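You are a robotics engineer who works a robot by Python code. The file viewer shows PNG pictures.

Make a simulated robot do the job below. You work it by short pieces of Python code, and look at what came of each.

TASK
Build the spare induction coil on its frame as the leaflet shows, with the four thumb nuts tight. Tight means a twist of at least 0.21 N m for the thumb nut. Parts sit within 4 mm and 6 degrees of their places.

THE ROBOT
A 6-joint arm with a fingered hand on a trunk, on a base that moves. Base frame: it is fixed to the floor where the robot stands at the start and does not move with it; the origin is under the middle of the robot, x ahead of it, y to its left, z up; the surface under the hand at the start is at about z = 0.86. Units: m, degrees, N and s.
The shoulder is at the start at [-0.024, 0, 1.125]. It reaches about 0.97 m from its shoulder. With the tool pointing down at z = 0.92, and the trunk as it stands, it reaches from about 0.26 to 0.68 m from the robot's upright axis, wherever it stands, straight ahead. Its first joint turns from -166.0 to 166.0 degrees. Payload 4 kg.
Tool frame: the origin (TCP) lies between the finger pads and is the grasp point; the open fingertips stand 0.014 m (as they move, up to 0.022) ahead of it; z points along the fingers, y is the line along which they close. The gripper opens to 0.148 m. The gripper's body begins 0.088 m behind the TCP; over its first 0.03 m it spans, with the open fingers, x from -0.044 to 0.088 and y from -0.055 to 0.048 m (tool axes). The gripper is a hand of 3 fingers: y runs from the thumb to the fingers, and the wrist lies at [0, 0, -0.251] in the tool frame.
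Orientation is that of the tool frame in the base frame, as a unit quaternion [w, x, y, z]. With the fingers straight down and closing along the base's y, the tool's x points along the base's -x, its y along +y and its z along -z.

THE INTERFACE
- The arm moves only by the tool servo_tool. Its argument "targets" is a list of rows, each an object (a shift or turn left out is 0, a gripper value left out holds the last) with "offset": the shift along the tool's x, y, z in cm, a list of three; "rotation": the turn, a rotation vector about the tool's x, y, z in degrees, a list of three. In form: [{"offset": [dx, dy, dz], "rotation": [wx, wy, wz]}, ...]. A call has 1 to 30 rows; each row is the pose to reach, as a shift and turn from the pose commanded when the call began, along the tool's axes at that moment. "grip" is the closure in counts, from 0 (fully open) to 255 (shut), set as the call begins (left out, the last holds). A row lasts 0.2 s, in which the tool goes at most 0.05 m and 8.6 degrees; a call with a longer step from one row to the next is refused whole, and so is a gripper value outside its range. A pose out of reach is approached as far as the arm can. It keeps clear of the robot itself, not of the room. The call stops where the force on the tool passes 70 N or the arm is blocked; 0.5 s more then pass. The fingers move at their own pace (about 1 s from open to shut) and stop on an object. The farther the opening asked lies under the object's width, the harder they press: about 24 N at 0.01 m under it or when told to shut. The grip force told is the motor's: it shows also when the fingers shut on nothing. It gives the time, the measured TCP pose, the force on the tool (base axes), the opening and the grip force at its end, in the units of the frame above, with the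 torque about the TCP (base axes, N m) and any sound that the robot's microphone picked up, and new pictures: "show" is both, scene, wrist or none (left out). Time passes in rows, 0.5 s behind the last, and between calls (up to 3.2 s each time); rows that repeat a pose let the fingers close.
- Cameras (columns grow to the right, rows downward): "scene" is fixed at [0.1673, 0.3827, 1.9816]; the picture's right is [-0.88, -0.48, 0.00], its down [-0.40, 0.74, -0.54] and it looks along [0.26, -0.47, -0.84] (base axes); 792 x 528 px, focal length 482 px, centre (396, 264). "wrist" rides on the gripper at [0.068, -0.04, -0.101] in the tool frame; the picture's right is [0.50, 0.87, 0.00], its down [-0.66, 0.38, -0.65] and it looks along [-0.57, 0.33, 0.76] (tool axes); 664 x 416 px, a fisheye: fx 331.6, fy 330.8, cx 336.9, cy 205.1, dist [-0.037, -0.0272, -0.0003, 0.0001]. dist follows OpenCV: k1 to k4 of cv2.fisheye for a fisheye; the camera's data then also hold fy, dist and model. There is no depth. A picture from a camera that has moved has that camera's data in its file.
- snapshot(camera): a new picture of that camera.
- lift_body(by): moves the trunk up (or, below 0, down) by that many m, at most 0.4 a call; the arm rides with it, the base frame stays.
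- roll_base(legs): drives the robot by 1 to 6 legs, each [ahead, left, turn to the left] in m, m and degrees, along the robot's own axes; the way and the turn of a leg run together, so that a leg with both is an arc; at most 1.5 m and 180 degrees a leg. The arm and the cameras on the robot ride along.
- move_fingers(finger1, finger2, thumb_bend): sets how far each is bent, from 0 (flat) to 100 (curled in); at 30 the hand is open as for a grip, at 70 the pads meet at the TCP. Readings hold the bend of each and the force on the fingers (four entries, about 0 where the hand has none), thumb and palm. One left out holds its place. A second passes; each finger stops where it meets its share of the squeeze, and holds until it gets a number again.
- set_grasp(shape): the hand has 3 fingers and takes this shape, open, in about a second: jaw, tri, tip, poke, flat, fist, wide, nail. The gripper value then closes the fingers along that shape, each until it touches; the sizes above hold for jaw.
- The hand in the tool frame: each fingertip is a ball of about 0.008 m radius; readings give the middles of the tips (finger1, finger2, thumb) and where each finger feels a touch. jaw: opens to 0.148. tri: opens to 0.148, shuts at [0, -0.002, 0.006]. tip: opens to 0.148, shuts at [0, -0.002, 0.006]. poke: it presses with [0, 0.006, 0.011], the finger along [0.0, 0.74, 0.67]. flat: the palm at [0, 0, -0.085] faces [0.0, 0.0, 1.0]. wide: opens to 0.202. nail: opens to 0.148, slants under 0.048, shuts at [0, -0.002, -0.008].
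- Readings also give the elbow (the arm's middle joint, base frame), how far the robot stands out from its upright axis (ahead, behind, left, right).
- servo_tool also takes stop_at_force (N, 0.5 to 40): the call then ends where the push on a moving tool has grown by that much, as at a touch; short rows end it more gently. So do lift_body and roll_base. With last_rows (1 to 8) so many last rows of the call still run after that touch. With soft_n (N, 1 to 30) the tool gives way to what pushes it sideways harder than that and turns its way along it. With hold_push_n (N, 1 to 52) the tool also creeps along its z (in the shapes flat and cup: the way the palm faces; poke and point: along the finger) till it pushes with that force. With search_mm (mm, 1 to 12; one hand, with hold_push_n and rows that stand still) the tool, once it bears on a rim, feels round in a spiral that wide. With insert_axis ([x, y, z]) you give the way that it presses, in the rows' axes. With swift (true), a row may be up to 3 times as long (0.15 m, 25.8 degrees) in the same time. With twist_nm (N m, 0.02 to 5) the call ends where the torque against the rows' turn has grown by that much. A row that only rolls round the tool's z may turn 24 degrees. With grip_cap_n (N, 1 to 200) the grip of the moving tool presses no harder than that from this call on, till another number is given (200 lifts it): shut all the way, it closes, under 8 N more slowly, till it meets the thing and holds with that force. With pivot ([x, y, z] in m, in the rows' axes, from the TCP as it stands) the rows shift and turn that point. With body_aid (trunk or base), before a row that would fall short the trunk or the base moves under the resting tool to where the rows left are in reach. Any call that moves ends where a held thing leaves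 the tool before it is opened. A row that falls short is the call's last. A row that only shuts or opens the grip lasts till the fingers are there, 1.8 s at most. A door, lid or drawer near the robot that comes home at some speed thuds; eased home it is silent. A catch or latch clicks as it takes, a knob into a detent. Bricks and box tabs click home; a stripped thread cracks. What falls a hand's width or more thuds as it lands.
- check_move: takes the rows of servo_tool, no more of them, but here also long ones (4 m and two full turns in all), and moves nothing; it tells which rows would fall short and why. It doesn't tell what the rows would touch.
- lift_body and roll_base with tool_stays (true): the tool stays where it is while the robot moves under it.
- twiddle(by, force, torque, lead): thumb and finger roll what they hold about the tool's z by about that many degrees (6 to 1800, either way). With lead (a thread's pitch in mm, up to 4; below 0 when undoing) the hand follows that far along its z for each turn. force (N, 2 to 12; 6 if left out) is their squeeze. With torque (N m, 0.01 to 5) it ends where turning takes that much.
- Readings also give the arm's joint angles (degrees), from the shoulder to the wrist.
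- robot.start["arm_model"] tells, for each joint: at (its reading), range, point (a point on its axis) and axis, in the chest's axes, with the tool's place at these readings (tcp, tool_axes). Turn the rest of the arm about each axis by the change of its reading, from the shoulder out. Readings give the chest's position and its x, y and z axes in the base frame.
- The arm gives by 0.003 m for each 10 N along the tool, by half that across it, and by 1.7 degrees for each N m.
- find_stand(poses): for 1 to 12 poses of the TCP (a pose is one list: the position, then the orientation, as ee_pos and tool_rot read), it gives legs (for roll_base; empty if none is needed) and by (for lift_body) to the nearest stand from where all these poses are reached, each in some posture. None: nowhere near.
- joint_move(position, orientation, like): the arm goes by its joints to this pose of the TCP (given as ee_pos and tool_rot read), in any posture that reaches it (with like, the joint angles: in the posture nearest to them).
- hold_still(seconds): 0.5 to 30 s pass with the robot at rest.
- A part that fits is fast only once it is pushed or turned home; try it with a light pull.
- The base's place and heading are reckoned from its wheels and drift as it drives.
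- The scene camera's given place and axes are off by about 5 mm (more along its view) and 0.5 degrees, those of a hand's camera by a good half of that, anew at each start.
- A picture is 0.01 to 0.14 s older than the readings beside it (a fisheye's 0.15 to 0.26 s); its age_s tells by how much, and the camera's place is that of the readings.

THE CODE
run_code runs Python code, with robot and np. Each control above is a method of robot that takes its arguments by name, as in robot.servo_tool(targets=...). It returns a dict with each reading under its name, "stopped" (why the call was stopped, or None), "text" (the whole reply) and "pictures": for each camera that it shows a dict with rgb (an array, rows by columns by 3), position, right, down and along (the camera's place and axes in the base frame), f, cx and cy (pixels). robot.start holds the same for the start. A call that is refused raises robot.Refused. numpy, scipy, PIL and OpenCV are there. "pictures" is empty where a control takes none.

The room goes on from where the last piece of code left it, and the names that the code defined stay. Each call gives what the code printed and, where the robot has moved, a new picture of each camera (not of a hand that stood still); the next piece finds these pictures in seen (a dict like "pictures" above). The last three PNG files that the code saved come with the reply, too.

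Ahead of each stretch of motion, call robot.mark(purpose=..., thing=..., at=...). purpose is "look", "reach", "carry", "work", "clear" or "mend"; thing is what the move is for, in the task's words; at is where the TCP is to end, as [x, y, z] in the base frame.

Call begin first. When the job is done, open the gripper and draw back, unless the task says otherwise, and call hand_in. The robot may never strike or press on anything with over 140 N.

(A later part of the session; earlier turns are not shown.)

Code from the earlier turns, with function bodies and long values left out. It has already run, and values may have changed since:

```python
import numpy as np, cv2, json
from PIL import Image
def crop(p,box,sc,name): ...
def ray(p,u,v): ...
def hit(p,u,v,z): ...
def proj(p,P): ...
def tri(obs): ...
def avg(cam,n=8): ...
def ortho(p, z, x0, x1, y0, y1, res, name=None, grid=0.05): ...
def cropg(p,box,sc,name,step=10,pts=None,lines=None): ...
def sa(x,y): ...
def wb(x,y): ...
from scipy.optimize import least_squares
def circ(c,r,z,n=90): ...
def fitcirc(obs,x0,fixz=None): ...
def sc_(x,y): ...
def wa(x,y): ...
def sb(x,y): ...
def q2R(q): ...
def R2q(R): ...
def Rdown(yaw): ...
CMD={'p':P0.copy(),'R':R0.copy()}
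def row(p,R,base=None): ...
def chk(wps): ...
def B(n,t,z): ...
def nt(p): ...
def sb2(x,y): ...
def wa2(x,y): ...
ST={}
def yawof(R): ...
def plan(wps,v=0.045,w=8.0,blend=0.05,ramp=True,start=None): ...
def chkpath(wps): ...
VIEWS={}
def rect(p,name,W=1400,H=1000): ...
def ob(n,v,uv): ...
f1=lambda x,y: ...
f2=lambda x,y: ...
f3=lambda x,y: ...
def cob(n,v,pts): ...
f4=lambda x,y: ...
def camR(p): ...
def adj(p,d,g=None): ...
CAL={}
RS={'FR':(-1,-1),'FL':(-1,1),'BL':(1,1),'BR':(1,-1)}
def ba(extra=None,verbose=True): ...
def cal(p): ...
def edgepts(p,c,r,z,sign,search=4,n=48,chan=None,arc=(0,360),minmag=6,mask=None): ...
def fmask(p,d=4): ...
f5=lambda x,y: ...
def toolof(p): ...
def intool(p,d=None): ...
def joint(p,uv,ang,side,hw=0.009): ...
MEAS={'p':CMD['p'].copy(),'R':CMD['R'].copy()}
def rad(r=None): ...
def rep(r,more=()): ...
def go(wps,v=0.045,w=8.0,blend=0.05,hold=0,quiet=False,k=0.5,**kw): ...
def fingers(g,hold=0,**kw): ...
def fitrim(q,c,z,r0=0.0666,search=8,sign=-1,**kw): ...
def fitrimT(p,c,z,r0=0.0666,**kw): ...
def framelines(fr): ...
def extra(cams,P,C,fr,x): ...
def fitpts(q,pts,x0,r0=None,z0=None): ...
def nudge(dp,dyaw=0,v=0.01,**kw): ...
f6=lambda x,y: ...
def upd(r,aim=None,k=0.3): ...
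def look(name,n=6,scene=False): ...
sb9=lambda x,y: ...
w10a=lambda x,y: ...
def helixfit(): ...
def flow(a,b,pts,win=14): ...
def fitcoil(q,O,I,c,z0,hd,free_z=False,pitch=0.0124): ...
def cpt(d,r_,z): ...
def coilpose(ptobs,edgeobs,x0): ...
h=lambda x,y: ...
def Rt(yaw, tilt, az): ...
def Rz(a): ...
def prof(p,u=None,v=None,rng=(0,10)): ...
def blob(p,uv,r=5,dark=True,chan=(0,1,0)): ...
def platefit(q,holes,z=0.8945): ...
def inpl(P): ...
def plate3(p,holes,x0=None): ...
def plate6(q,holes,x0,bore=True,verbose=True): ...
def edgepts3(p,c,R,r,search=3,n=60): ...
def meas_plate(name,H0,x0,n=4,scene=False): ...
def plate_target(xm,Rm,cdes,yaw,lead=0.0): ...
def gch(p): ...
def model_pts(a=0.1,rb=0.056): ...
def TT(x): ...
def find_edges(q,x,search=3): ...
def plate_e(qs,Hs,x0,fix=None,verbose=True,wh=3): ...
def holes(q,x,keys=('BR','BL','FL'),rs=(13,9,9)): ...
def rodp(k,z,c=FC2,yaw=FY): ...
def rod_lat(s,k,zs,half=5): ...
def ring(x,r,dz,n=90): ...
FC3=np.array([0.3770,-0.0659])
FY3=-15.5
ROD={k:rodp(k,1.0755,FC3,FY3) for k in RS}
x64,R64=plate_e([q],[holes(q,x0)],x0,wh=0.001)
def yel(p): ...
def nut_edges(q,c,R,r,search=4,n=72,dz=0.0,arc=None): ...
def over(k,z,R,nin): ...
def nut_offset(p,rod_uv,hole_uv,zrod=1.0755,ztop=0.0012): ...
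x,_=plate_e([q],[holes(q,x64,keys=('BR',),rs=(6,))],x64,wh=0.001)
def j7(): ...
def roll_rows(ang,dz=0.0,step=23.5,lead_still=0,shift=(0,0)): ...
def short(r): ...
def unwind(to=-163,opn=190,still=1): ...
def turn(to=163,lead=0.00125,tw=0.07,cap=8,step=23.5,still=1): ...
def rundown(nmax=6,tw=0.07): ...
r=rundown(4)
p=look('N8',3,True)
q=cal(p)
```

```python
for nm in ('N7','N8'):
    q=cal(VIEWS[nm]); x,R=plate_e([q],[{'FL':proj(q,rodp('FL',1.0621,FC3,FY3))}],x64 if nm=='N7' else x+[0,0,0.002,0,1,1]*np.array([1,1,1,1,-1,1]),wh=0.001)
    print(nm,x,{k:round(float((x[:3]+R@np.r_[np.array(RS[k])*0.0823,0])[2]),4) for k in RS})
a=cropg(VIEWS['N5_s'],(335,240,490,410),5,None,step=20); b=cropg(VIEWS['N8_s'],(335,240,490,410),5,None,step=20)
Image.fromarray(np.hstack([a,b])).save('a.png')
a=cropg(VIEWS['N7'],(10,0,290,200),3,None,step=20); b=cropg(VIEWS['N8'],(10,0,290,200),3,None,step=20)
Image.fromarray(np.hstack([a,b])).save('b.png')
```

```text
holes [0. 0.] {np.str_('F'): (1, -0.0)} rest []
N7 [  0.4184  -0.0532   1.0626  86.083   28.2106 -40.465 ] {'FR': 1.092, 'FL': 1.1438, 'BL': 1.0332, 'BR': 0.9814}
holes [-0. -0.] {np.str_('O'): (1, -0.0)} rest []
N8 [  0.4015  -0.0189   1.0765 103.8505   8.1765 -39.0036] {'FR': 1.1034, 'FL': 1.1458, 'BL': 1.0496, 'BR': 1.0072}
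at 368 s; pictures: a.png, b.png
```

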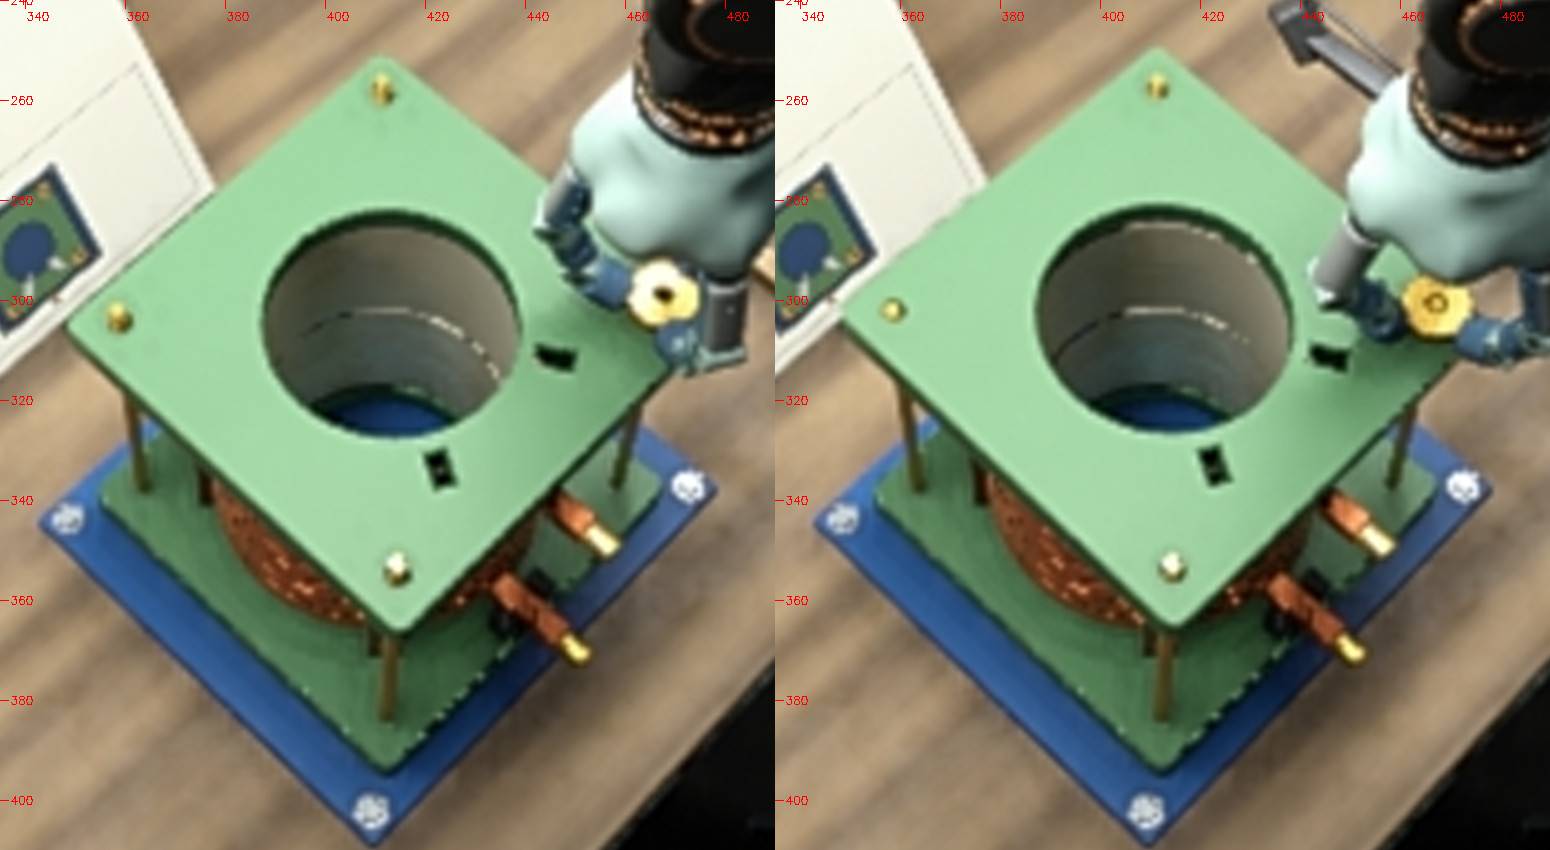

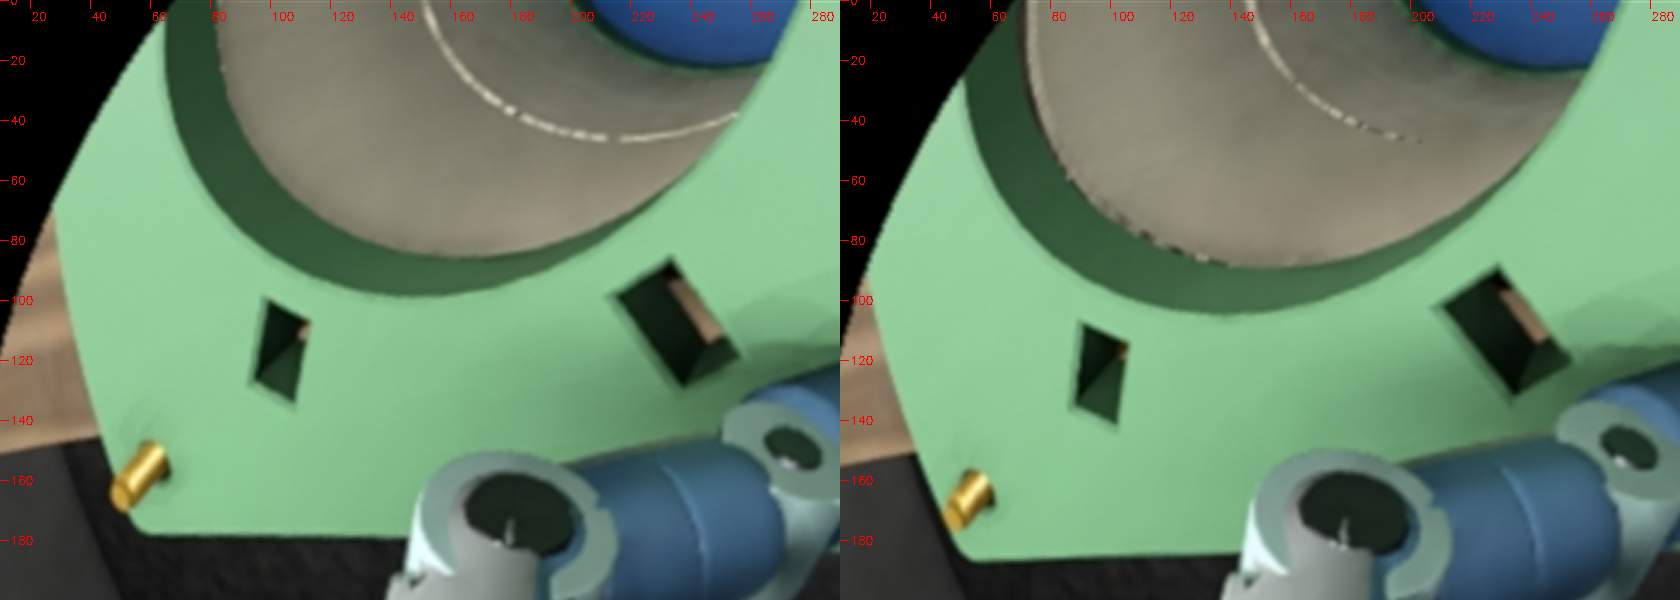

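```python
def fmask(p,d=4):
    g=p['rgb'].astype(int); m=((g[...,2]>g[...,0]+12)&(g[...,2]>g[...,1]-12)).astype(np.uint8)
    if p.get('model')!='fisheye': d=1
    return cv2.dilate(m,np.ones((2*d+1,2*d+1),np.uint8))>0
def plate_p(q,x0,sig,srs=(4,3,2),verbose=False):
    x0=np.array(x0,float); x=x0.copy(); sig=np.array(sig,float)
    for sr in srs:
        e=find_edges(q,x,sr); Pm=np.array([a[0] for a in e]); U=np.array([a[2] for a in e]); N=np.array([a[1] for a in e])
        f=lambda x:np.r_[((proj(q,x[:3]+Pm@TT(x).T)-U)*N).sum(1),0.3*(x-x0)/sig]
        o=least_squares(f,x,loss='soft_l1',f_scale=0.3,x_scale=[.001,.001,.001,1,1,1]); x=o.x
    tags=np.array([a[3] for a in e]); rr=o.fun[:len(e)]
    if verbose: print({str(t):(int((tags==t).sum()),round(float(np.median(rr[tags==t])),2)) for t in set(tags)})
    return np.round(x,4)
def corners(x): return {k:round(float((x[:3]+TT(x)@np.r_[np.array(RS[k])*0.0823,0])[2]),4) for k in RS}
XF=np.array([0.3771,-0.0665,1.0621,-15.5,0,0])
xs5=plate_p(adj(VIEWS['N5_s'],CAL['ds']),XF,[.002,.002,1e-6,1,1e-4,1e-4],verbose=True); print(xs5)
for nm in ('W64_s','N5_s','N6_s','N8_s'):
    x=plate_p(adj(VIEWS[nm],CAL['ds']),xs5,[.00002,.00002,.01,.02,5,5],verbose=True); print(nm,x,corners(x))
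for nm in ('N5','N7','N8'):
    x=plate_p(cal(VIEWS[nm]),XF if nm!='N8' else x8,[.0005,.0005,.003,.2,2,2],srs=(6,4,2.5),verbose=True); print(nm,x,corners(x))
    x8=np.r_[x[:2],x[2]+0.003,x[3],-2.4,1.4]
```

```text
{'L': (28, -0.05), 'R': (17, -0.02), 'F': (24, -0.0), 'B': (31, 0.0), 'O': (60, -0.24)}
[  0.3779  -0.066    1.0621 -15.5376   0.       0.    ]
{'L': (28, -0.04), 'R': (26, 0.0), 'F': (29, 0.05), 'B': (27, -0.05), 'O': (59, -0.17)}
W64_s [  0.3779  -0.066    1.0621 -15.5339   0.1729   0.1538] {'FR': 1.0623, 'FL': 1.0625, 'BL': 1.0619, 'BR': 1.0617}
{'L': (28, -0.07), 'R': (17, -0.05), 'F': (24, -0.03), 'B': (31, -0.04), 'O': (60, -0.23)}
N5_s [  0.3779  -0.066    1.0621 -15.5382   0.0831   0.0916] {'FR': 1.0622, 'FL': 1.0623, 'BL': 1.062, 'BR': 1.0619}
{'L': (28, -0.08), 'R': (23, -0.1), 'F': (23, -0.08), 'B': (31, -0.08), 'O': (60, -0.21)}
N6_s [  0.3779  -0.066    1.062  -15.5344   0.1043   0.1918] {'FR': 1.062, 'FL': 1.0624, 'BL': 1.062, 'BR': 1.0616}
{'L': (29, -0.08), 'R': (21, 0.05), 'F': (24, 0.08), 'B': (31, -0.14), 'O': (60, -0.19)}
N8_s [  0.3779  -0.066    1.0663 -15.5277  -3.0763   1.6648] {'FR': 1.0592, 'FL': 1.0662, 'BL': 1.0734, 'BR': 1.0664}
{'L': (17, -0.4), 'R': (20, -0.06), 'F': (4, -0.11), 'B': (19, -0.07), 'O': (54, -0.26)}
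N5 [  0.3778  -0.0667   1.0632 -15.5782  -0.2059   0.0743] {'FR': 1.0628, 'FL': 1.0631, 'BL': 1.0636, 'BR': 1.0633}
{'L': (12, -0.08), 'O': (32, 0.02), 'R': (2, -0.05)}
N7 [  0.3812  -0.0731   1.0593 -16.6153   0.5919   2.2595] {'FR': 1.0582, 'FL': 1.0639, 'BL': 1.0604, 'BR': 1.0547}
{'F': (12, 0.01), 'L': (11, -0.03), 'O': (29, -0.01), 'R': (8, -0.04)}
N8 [  0.3809  -0.0714   1.0665 -17.6225  -2.5424   1.7225] {'FR': 1.0603, 'FL': 1.0672, 'BL': 1.0727, 'BR': 1.0658}
at 368 s; pictures: none, as the robot has not moved
```

```python
def tilt_now(name=None,n=4):
    s=avg('scene',n)
    if name: VIEWS[name]=s
    x=plate_p(adj(s,CAL['ds']),xs5,[.00002,.00002,.01,.02,5,5]); return x,corners(x)
def back(to=-163,lead=0.00125,cap=9,still=1):
    a=to-j7(); r=upd(robot.servo_tool(targets=roll_rows(a,lead*a/360,23.5,still),grip=255,grip_cap_n=cap)); short(r); return r
robot.mark(purpose='mend',thing='thumb nut',at=[0.277,-0.124,1.080])
r=back(still=0); print(tilt_now())
r=unwind(to=163); r=back(); print(tilt_now())
```

```text
t=371.4  [ 0.2766 -0.1236  1.0778] J7 -162.5 F [-0.3, 0.4, 1.1] T [-0.01, 0.01, -0.07] fing [6.6 6.9 9.7] touch z [0.0051, 0.0052, 0.0061]  []
(array([  0.378 ,  -0.066 ,   1.0629, -15.5454,  -2.0599,   0.7436]), {'FR': 1.0585, 'FL': 1.0622, 'BL': 1.0673, 'BR': 1.0636})
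t=375.4  [ 0.277  -0.1232  1.0785] J7 162.5 F [-0.4, 0.7, 0.0] T [0.04, 0.03, 0.0] fing [0.  0.  0.1] touch z []  []
t=379.7  [ 0.277  -0.1221  1.0798] J7 -162.6 F [0.6, 0.9, 0.0] T [0.02, -0.01, -0.03] fing [9.  6.8 9.6] touch z [0.0059, 0.0044, 0.0051]  []
(array([  0.3783,  -0.066 ,   1.0598, -15.5372,  -0.805 ,   0.0141]), {'FR': 1.0584, 'FL': 1.059, 'BL': 1.0612, 'BR': 1.0606})
at 380 s; pictures: scene, wrist
```

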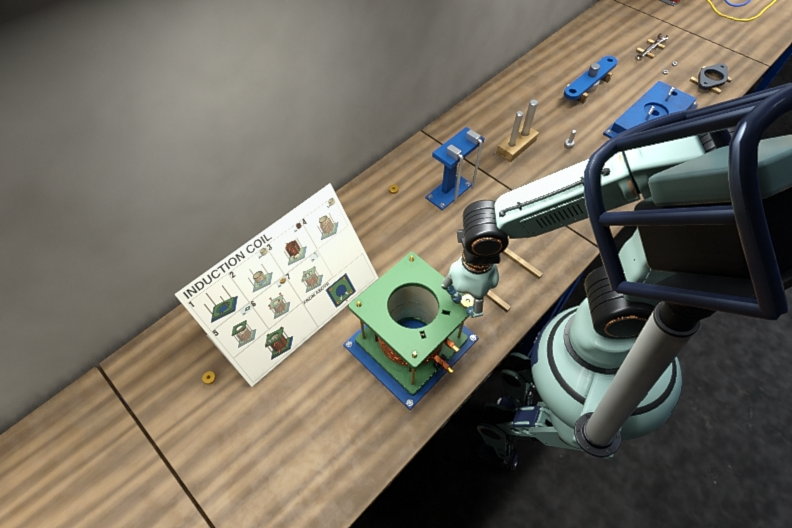

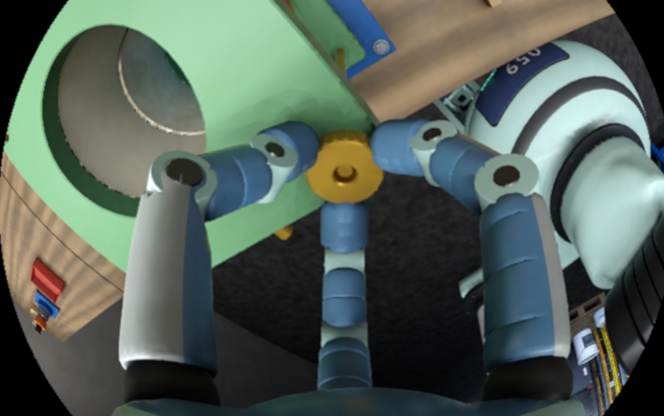

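```python
x,c=tilt_now('N9_s',8); print(x,c)
p=look('N9',4); q=cal(p)
x9=plate_p(q,np.r_[XF[:2],x[2],XF[3],x[4:]],[.001,.001,.003,1,2,2],srs=(6,4,2.5),verbose=True); print(x9,corners(x9))
a=cropg(VIEWS['N5_s'],(335,240,490,410),5,None,step=20); b=cropg(VIEWS['N9_s'],(335,240,490,410),5,None,step=20)
Image.fromarray(np.hstack([a,b])).save('a.png')
cropg(q,(0,0,420,260),4,'b.png',step=20)
```

```text
[  0.3783  -0.066    1.0597 -15.5375  -0.8235   0.0177] {'FR': 1.0582, 'FL': 1.0589, 'BL': 1.0612, 'BR': 1.0605}
{'F': (12, -0.03), 'L': (25, -0.17), 'O': (49, -0.36), 'R': (10, -0.12)}
[  0.376   -0.0617   1.0634 -13.2344  -0.3514   0.6699] {'FR': 1.0621, 'FL': 1.0642, 'BL': 1.0647, 'BR': 1.0626}
at 380 s; pictures: a.png, b.png
```

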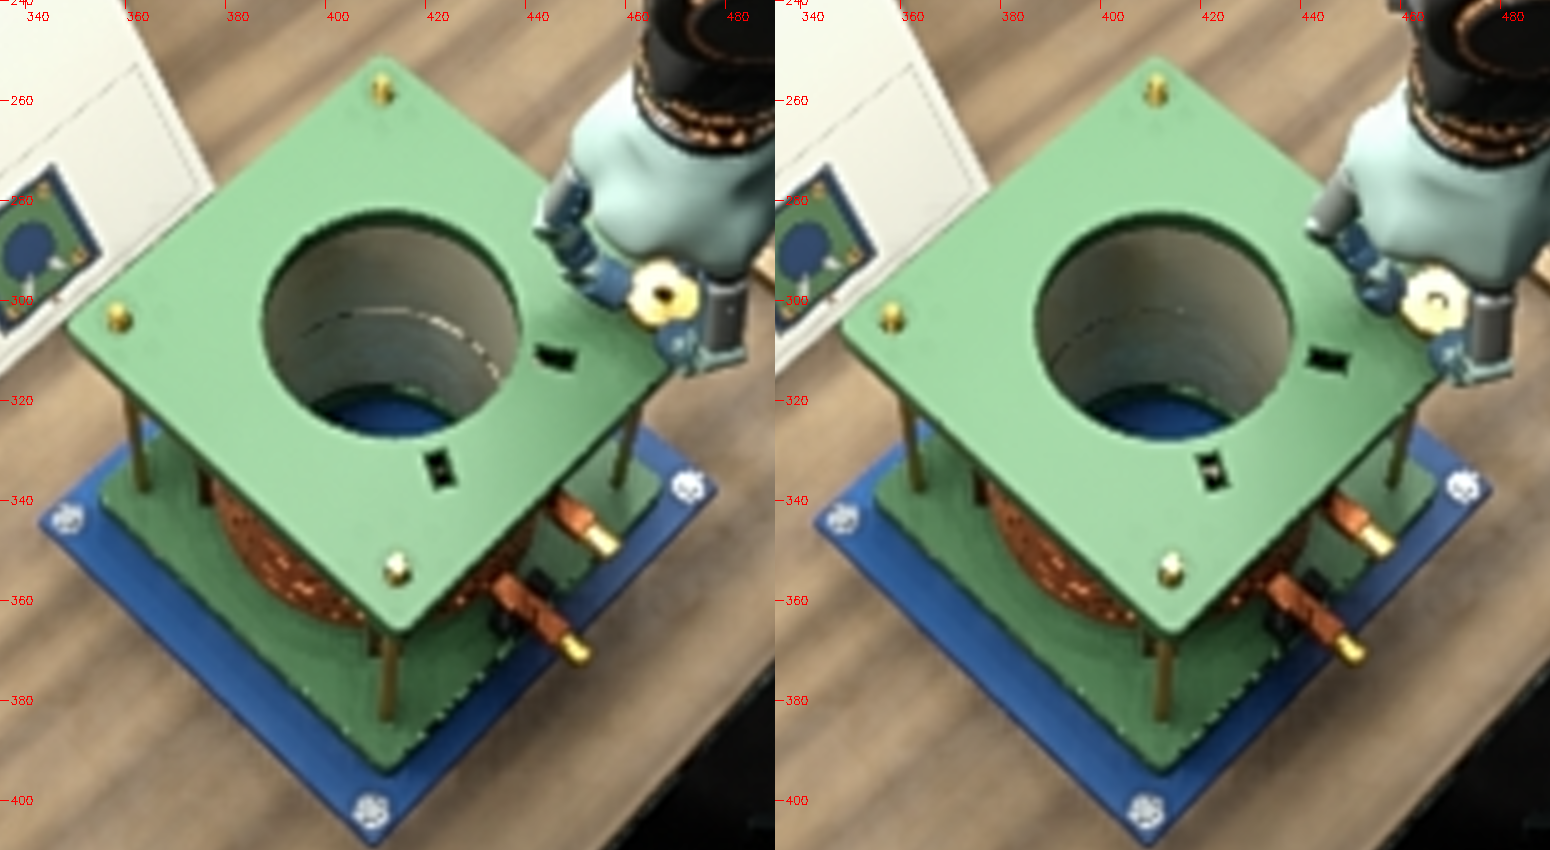

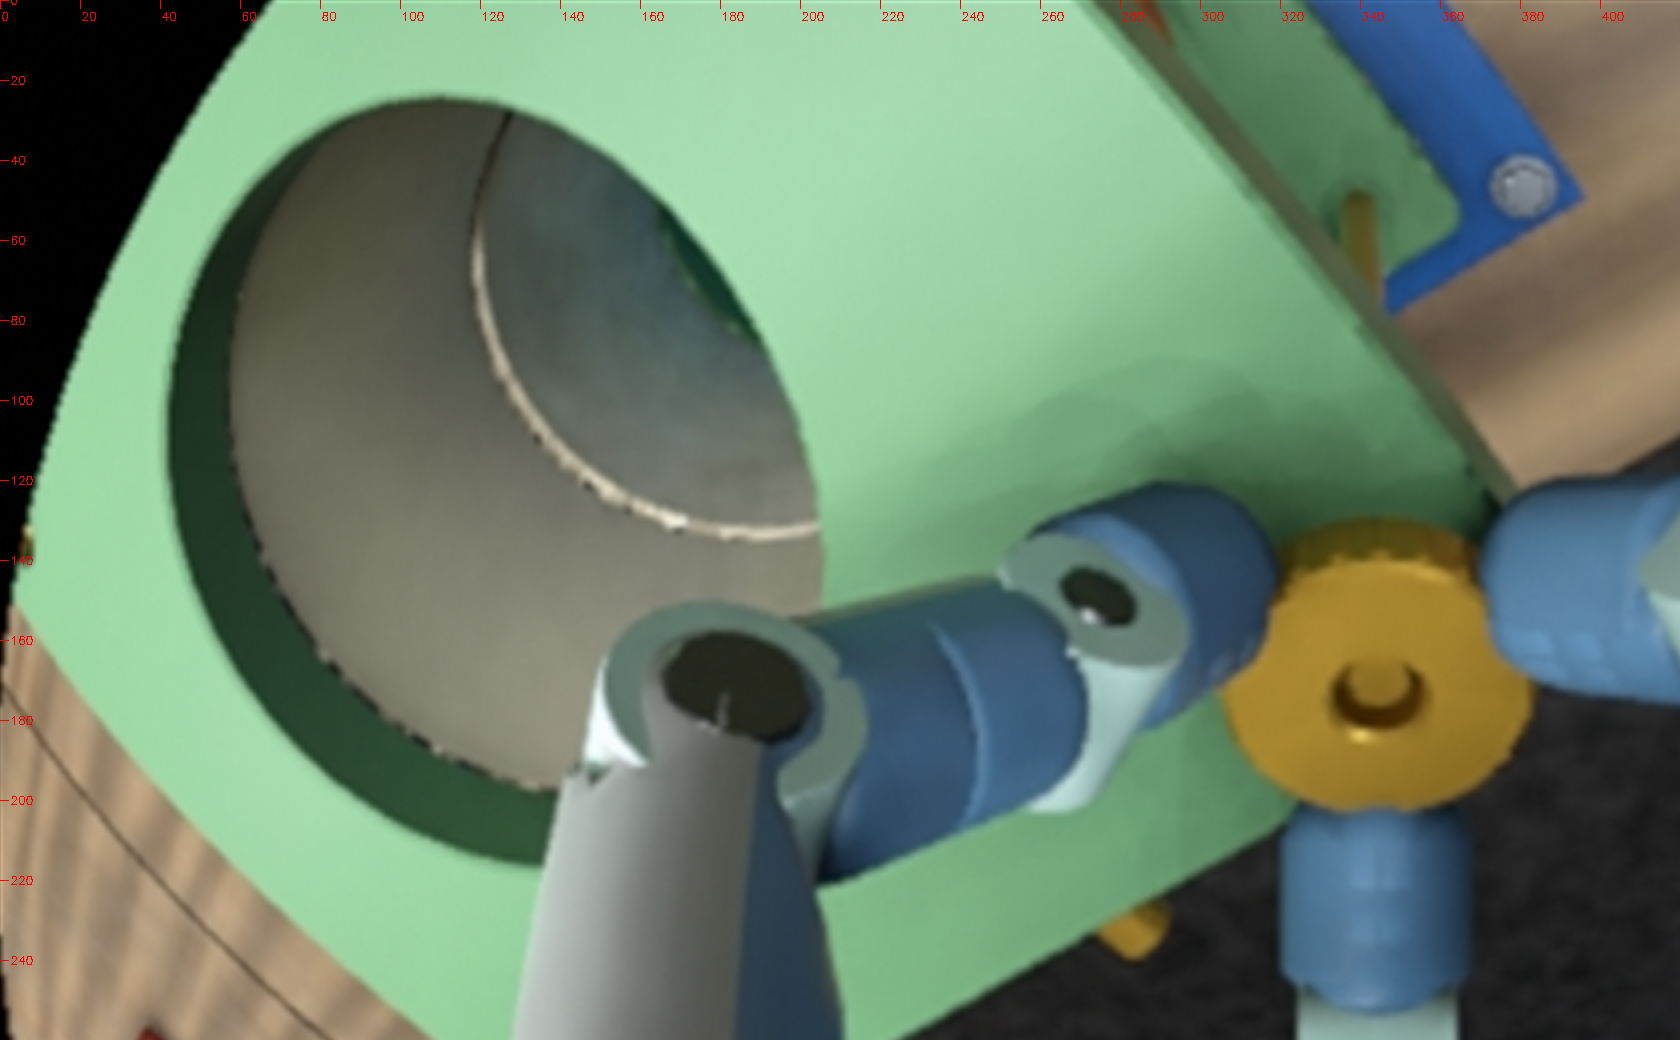

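```python
r=unwind(to=55); r=back(to=-160,still=1)
r=upd(robot.hold_still(seconds=0.5)); short(r)
x,c=tilt_now('N10_s',6); print(x,c)
p=look('N10',4); q=cal(p)
x10=plate_p(q,XF,[.001,.001,.003,1,2,2],srs=(6,4,2.5),verbose=True); print(x10,corners(x10))
cropg(q,(280,100,410,220),7,'a.png',step=10,pts=[p['tp']+p['tR']@np.array([0,0,0.0015])])
```

```text
t=383.0  [ 0.2765 -0.1235  1.0813] J7 54.9 F [0.3, 0.6, -0.5] T [0.0, -0.01, 0.01] fing [0.1 0.1 0. ] touch z []  []
t=386.3  [ 0.2769 -0.1228  1.0812] J7 -160.1 F [1.9, 0.3, -0.8] T [0.09, -0.03, 0.04] fing [6.6 5.8 9.1] touch z [0.0065, 0.0048, 0.0064]  []
t=386.8  [ 0.2771 -0.1235  1.0817] J7 -159.9 F [1.3, 1.4, 0.1] T [-0.02, -0.04, -0.02] fing [4.6 4.  7.2] touch z [0.0055, 0.0059, 0.0062]  []
[  0.3786  -0.066    1.059  -15.5374  -0.406   -0.3391] {'FR': 1.0586, 'FL': 1.058, 'BL': 1.0594, 'BR': 1.06}
{'F': (13, 0.01), 'L': (25, -0.18), 'O': (48, -0.34), 'R': (9, -0.28)}
[  0.3784  -0.0658   1.0637 -15.3231   0.0491   0.2624] {'FR': 1.0635, 'FL': 1.0642, 'BL': 1.0639, 'BR': 1.0632}
at 387 s; pictures: scene, wrist, a.png
```

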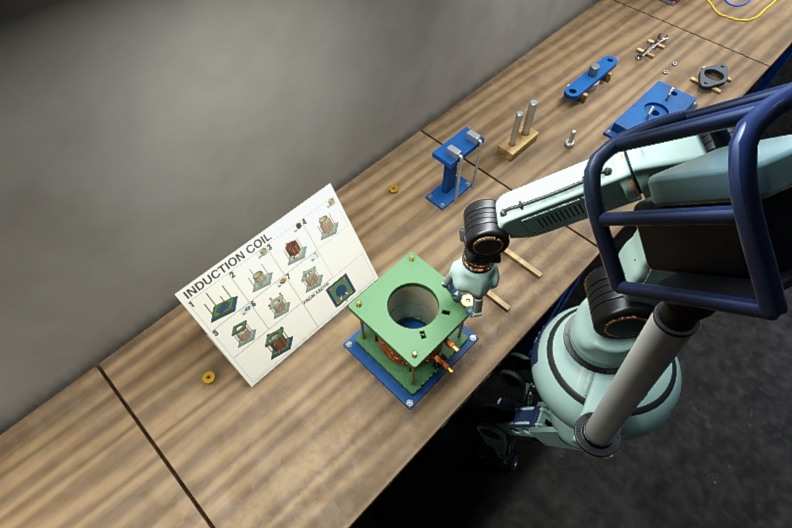

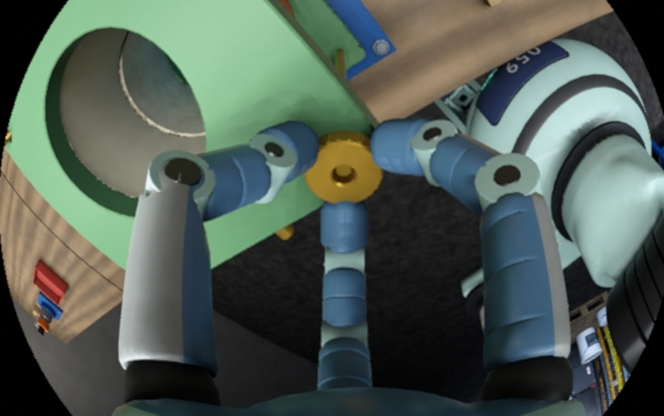

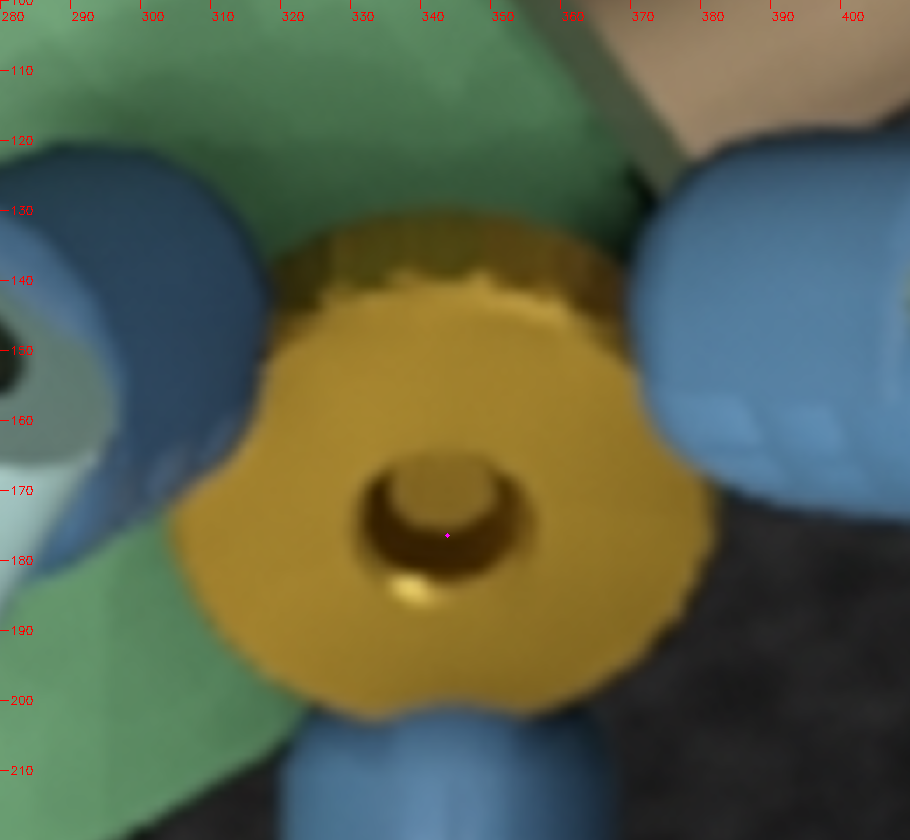

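```python
HS=B(0.61,-0.395,1.06); out=[]
for k,v in VIEWS.items():
    if k.endswith('_s') or 'tR' not in v: continue
    try: qq=cal(v)
    except Exception as e: continue
    u=proj(qq,HS)
    if 10<u[0]<654 and 10<u[1]<406: out.append((round(float(np.linalg.norm(qq['position']-HS)),3),k,np.round(u)))
out.sort(key=lambda a:a[0]); print(out)
NB=np.array([0.6601,-0.4794,0.877]); obs=[]
for k in ['N3','W56','W61','W63','W64','N4']:
    qq=cal(VIEWS[k]); u=proj(qq,NB); print(k,np.round(u,1),blob(qq,u,r=9,dark=False,chan=(1,1,-2.6)))
```

```text
[(0.275, 'w33', array([137., 395.])), (0.345, 'W56', array([103., 311.])), (0.515, 'w1', array([223., 226.])), (0.53, 'w14', array([ 27., 371.])), (0.531, 'w12', array([ 26., 372.])), (0.531, 'w13', array([ 26., 372.])), (0.532, 'w11', array([ 27., 362.])), (0.553, 'w40', array([ 61., 281.])), (0.556, 'w10', array([ 54., 280.])), (0.559, 'w0', array([105., 177.])), (0.579, 'w37', array([170., 364.]))]
N3 [103.5 229.6] (np.float64(104.26), np.float64(226.48))
W56 [205.1 277.1] (np.float64(205.06), np.float64(275.09))
W61 [ 77.8 203.5] (np.float64(78.47), np.float64(200.62))
W63 [ 65.8 221.3] (np.float64(66.34), np.float64(218.58))
W64 [102.6 189.8] (np.float64(113.68), np.float64(174.22))
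N4 [ 96.2 239.8] (np.float64(96.87), np.float64(236.83))
at 387 s; pictures: none, as the robot has not moved
```

```python
obs=[(cal(VIEWS[k]),*uv) for k,uv in [('N3',(104.26,226.48)),('W56',(205.06,275.09)),('W61',(78.47,200.62)),('W63',(66.34,218.58)),('N4',(96.87,236.83))]]
s=adj(VIEWS['N10_s'],CAL['ds']); uv=blob(s,proj(s,NB),r=7,dark=False,chan=(1,1,-2.6)); obs.append((s,*uv))
print(tri(obs)); print([np.round(hit(o[0],o[1],o[2],0.873),4) for o in obs])
ims=[]
for k,box in [('w1',(160,140,290,270)),('w40',(10,190,140,320)),('w0',(50,100,180,230)),('N3',(0,120,130,270)),('W56',(30,160,230,360)),('w33',(70,260,226,416))]:
    im=cropg(VIEWS[k],box,560/(box[3]-box[1]),None,step=20); ims.append(np.pad(im,((0,600),(0,600),(0,0)))[:559,:559])
Image.fromarray(np.vstack([np.hstack(ims[:3]),np.hstack(ims[3:])])).save('a.png')
cropg(VIEWS['N10_s'],(415,115,495,215),11,'b.png',step=10)
```

```text
(array([ 0.65992277, -0.48098697,  0.8710701 ]), [array([-0.1,  0.7]), array([-0.2, -1.1]), array([0.2, 0.4]), array([ 0.3, -0. ]), array([0. , 0.4]), array([0.4, 0. ])])
[array([ 0.6551, -0.4782,  0.873 ]), array([ 0.6601, -0.4803,  0.873 ]), array([ 0.657 , -0.4793,  0.873 ]), array([ 0.6578, -0.4796,  0.873 ]), array([ 0.6559, -0.4785,  0.873 ]), array([ 0.6601, -0.479 ,  0.873 ])]
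at 387 s; pictures: a.png, b.png
```

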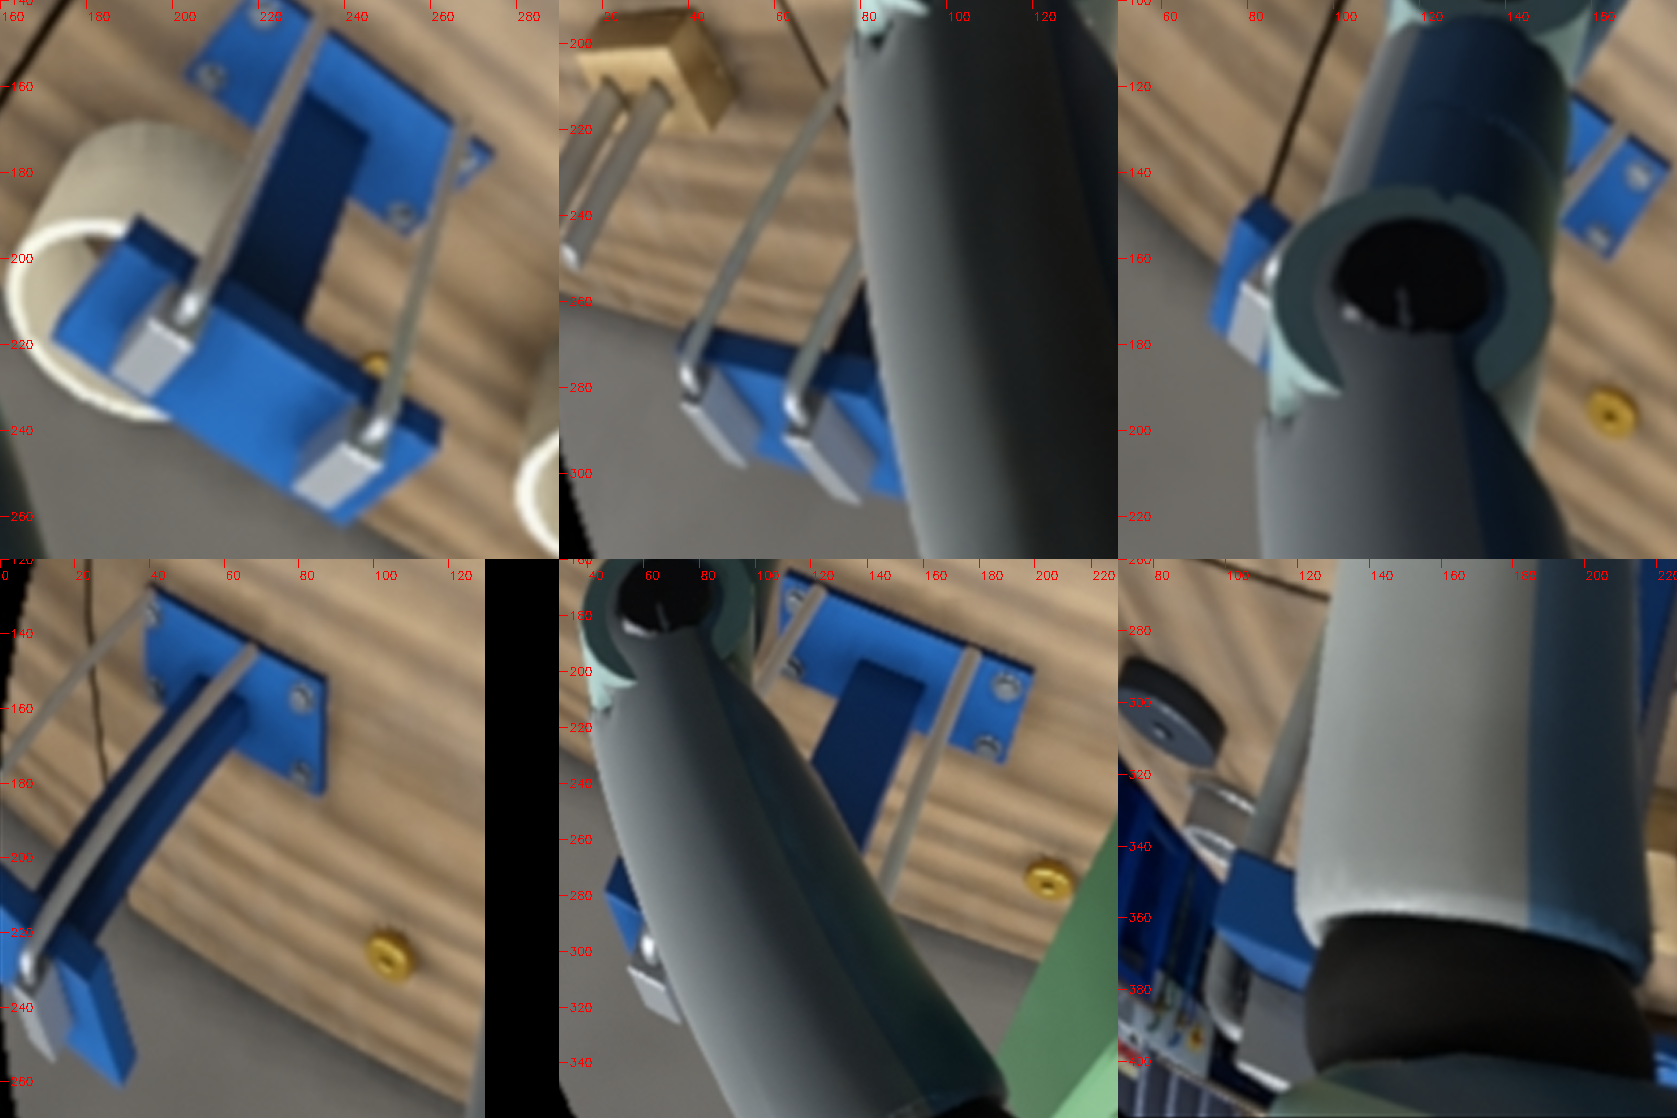

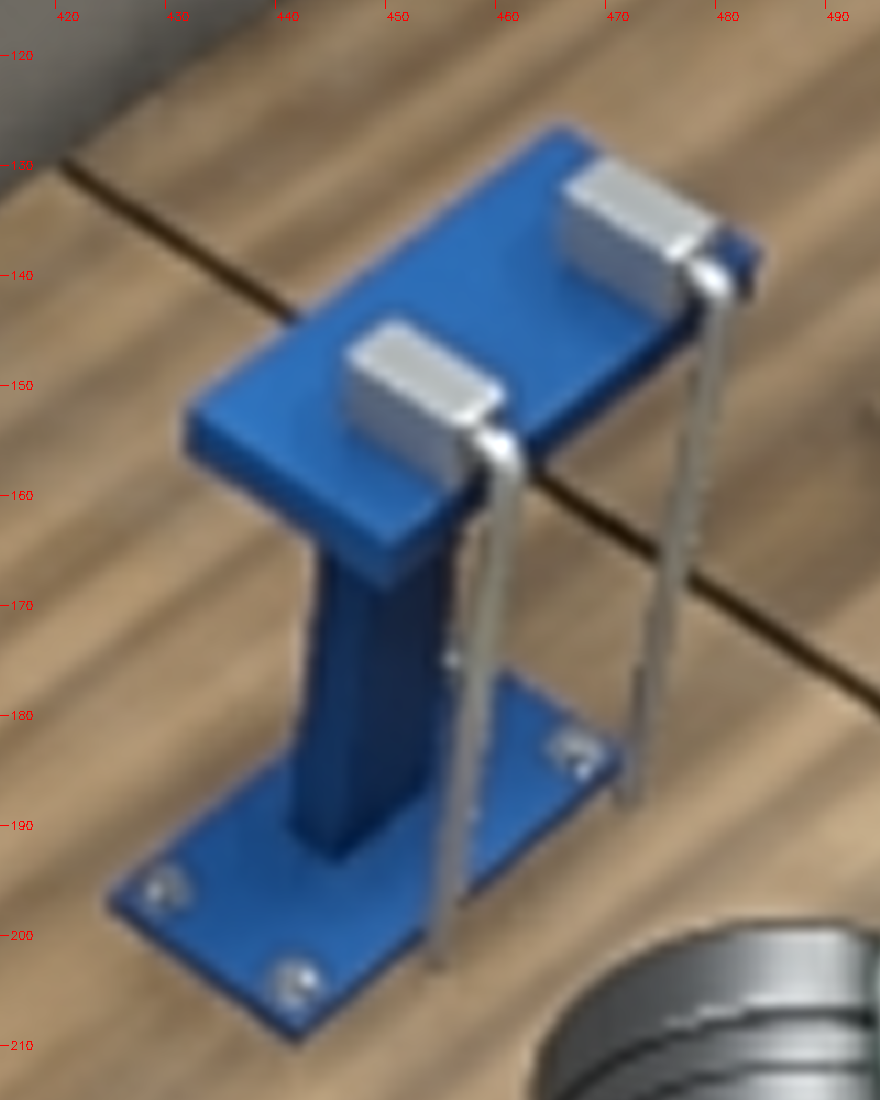

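```python
NB=np.array([0.659,-0.4797,0.8775]); y0=yawof(CMD['R'])%360; print(y0)
RB=Rdown(112)
WP=[(CMD['p']+[0,0,0.04],CMD['R']),(np.array([0.40,-0.22,1.125]),Rdown(195)),(np.array([0.60,-0.39,1.02]),RB),(np.r_[NB[:2]+[-0.004,0.01],0.945],RB),(np.r_[NB[:2],0.905],RB)]
c=chkpath(plan(WP,v=0.045,w=8.4)); print(c)
if c.startswith('every'):
    robot.mark(purpose='clear',thing='thumb nut',at=(CMD['p']+[0,0,0.04]).round(4).tolist())
    r=fingers(175,grip_cap_n=200)
    robot.mark(purpose='reach',thing='thumb nut',at=[0.659,-0.4797,0.879])
    r=go(WP,v=0.045,w=8.4,hold=2)
    p=look('N11',4,True); q=cal(p)
    cropg(q,(295,92,390,190),10,'a.png',step=10,pts=[NB+[0.015*np.cos(a),0.015*np.sin(a),dz] for a in np.linspace(0,6.28,40) for dz in(0,)]+[NB])
```

```text
277.9183047089974
every row is in reach
t=387.9 stop: None read [0.2767, -0.1232, 1.0819] cam [ 0.277  -0.1234  1.0816] yaw 277.91 z [-0.0011  0.0004 -1.    ] F [0.1, 0.5, 0.5] T [0.01, 0.03, -0.02] w 0.0456 ff 0.1 fingers [0.1, 0.0, 0.1, 0.1, 0.1, 0.1] rad [0.0305 0.0321 0.0311] q [-25.9, -13.6, 0.0, 132.3, -4.0, 54.6, -159.9]
   mean force : [0.24, -0.06, -0.1]
t=393.6 stop: None read [0.6557, -0.4801, 0.9015] cam [ 0.6558 -0.4792  0.9017] yaw 112.00 z [-0.0016  0.004  -1.    ] F [0.5, -1.3, -0.1] T [-0.01, 0.01, 0.0] w 0.0457 ff 0.1 fingers [0.0, 0.0, 0.0, 0.1, 0.1, 0.0] rad [0.0305 0.0321 0.0311] q [20.4, 59.1, 0.0, 45.0, 3.0, 68.9, -43.3]
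   mean force : [0.72, 0.11, -0.28]
at 394 s; pictures: scene, wrist, a.png
```

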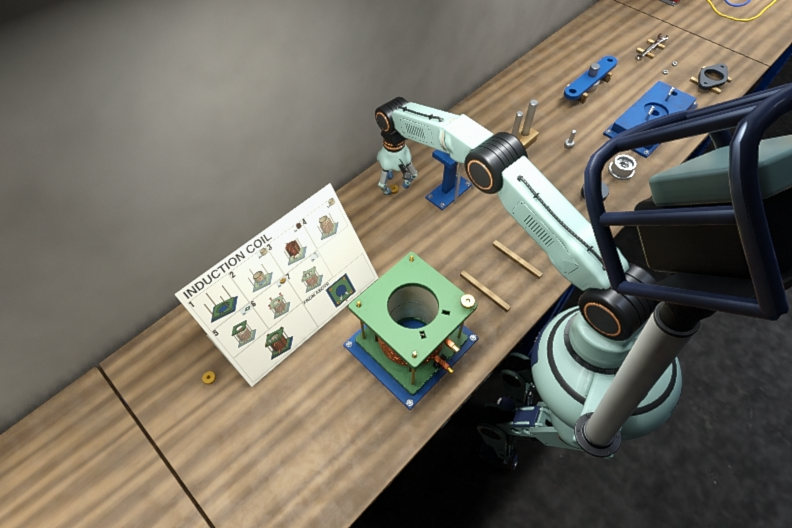

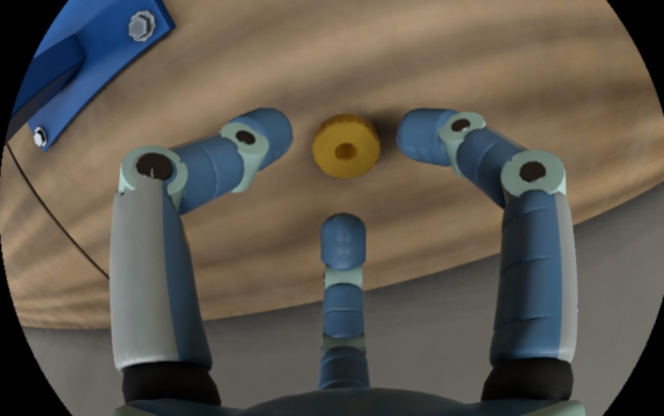

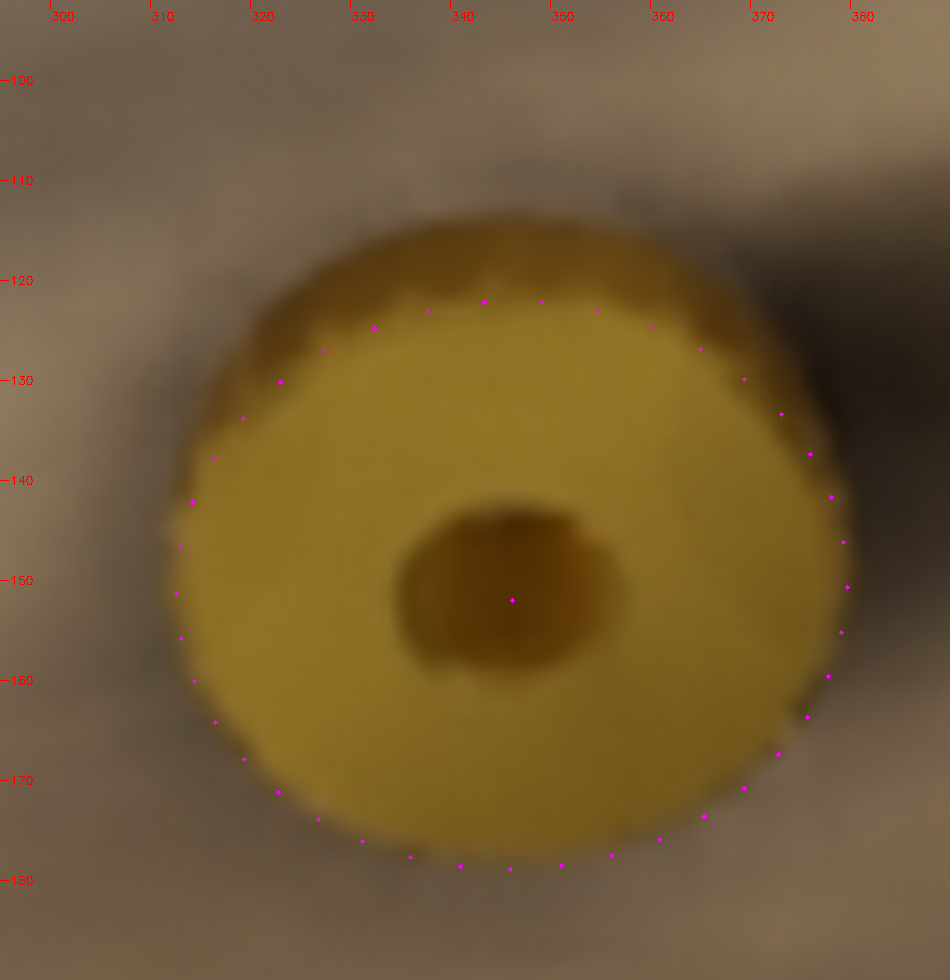

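```python
def sync(): CMD['p']=MEAS['p'].copy(); CMD['R']=MEAS['R'].copy()
sync()
r=go([(np.array([0.6588,-0.4796,0.8788]),RB)],v=0.012,k=1)
r=fingers(255,hold=1); print(r['fingertips'])
tc=np.array(r['touch']); ok=all(t is not None for t in r['touch']); print(tc.mean(0))
if ok:
    RL=Rdown(236); nin=np.zeros(3)
    t1=over('BL',1.118,RL,nin)
    WP=[(CMD['p']+[-0.004,0.006,0.05],RB),(np.array([0.60,-0.39,1.03]),Rdown(125)),(np.array([0.50,-0.20,1.15]),Rdown(190)),(t1+[0,-0.02,0.022],RL),(t1,RL)]
    c=chkpath(plan(WP,w=8.4)); print(c)
    if c.startswith('every'):
        robot.mark(purpose='carry',thing='thumb nut',at=over('BL',1.085,RL,nin).round(4).tolist())
        r=go(WP,v=0.04,w=8.4,hold=2,k=1); print(r['fingertips'])
        p=look('N12',4,True); q=cal(p)
        cropg(q,(280,60,410,220),7,'a.png',step=10,pts=[ROD['BL'],ROD['BL']-[0,0,0.0135]]+[p['tp']+p['tR']@np.array([0,0,0.0015])])
```

```text
t=394.5 stop: None read [0.66, -0.4799, 0.8792] cam [ 0.6602 -0.48    0.8794] yaw 111.99 z [ 0.0005  0.0025 -1.    ] F [0.0, 0.4, -0.3] T [0.0, 0.04, 0.02] w 0.0457 ff 0.1 fingers [0.1, 0.0, 0.0, 0.0, 0.1, 0.0] rad [0.0305 0.0321 0.0311] q [20.3, 61.7, 0.0, 43.2, 3.0, 68.0, -43.2]
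t=396.0 stop: None read [0.6592, -0.4804, 0.8784] cam [ 0.6598 -0.4799  0.8783] yaw 111.98 z [-0.0004  0.0032 -1.    ] F [0.4, -0.6, 0.0] T [0.02, 0.0, -0.02] w 0.0222 ff 17.0 fingers [15.2, 14.3, 0.0, 0.0, 16.1, 0.0] rad [0.0202 0.0184 0.0183] q [20.3, 61.7, 0.0, 43.4, 3.0, 67.8, -43.2]
   mean force : [-0.22, 0.08, -0.21]
   touch : [[0.0125, 0.0065, 0.0056], [-0.0126, 0.0063, 0.0062], [0.0006, -0.0138, 0.0059]]
[[0.0169, 0.011, 0.0073], [-0.0154, 0.01, 0.0061], [0.0001, -0.0183, 0.0061]]
[ 0.00016667 -0.00033333  0.0059    ]
every row is in reach
t=400.7 stop: None read [0.4799, -0.0076, 1.1174] cam [ 0.4805 -0.0071  1.1171] yaw 236.06 z [ 0.0025 -0.0052 -1.    ] F [-0.5, -1.1, -0.7] T [0.01, 0.04, -0.06] w 0.0222 ff 24.0 fingers [21.2, 20.8, 0.1, 0.0, 27.0, 0.1] rad [0.0198 0.0188 0.0189] q [-28.1, 18.3, 0.0, 84.7, -4.1, 70.4, -116.7]
   mean force : [0.28, -0.02, -0.76]
   touch : [[0.0129, 0.0051, 0.0068], [-0.0128, 0.0064, 0.0051], [-0.0004, -0.0141, 0.005]]
[[0.0175, 0.0092, 0.0057], [-0.0169, 0.0082, 0.0052], [-0.0003, -0.0189, 0.0065]]
at 401 s; pictures: scene, wrist, a.png
```

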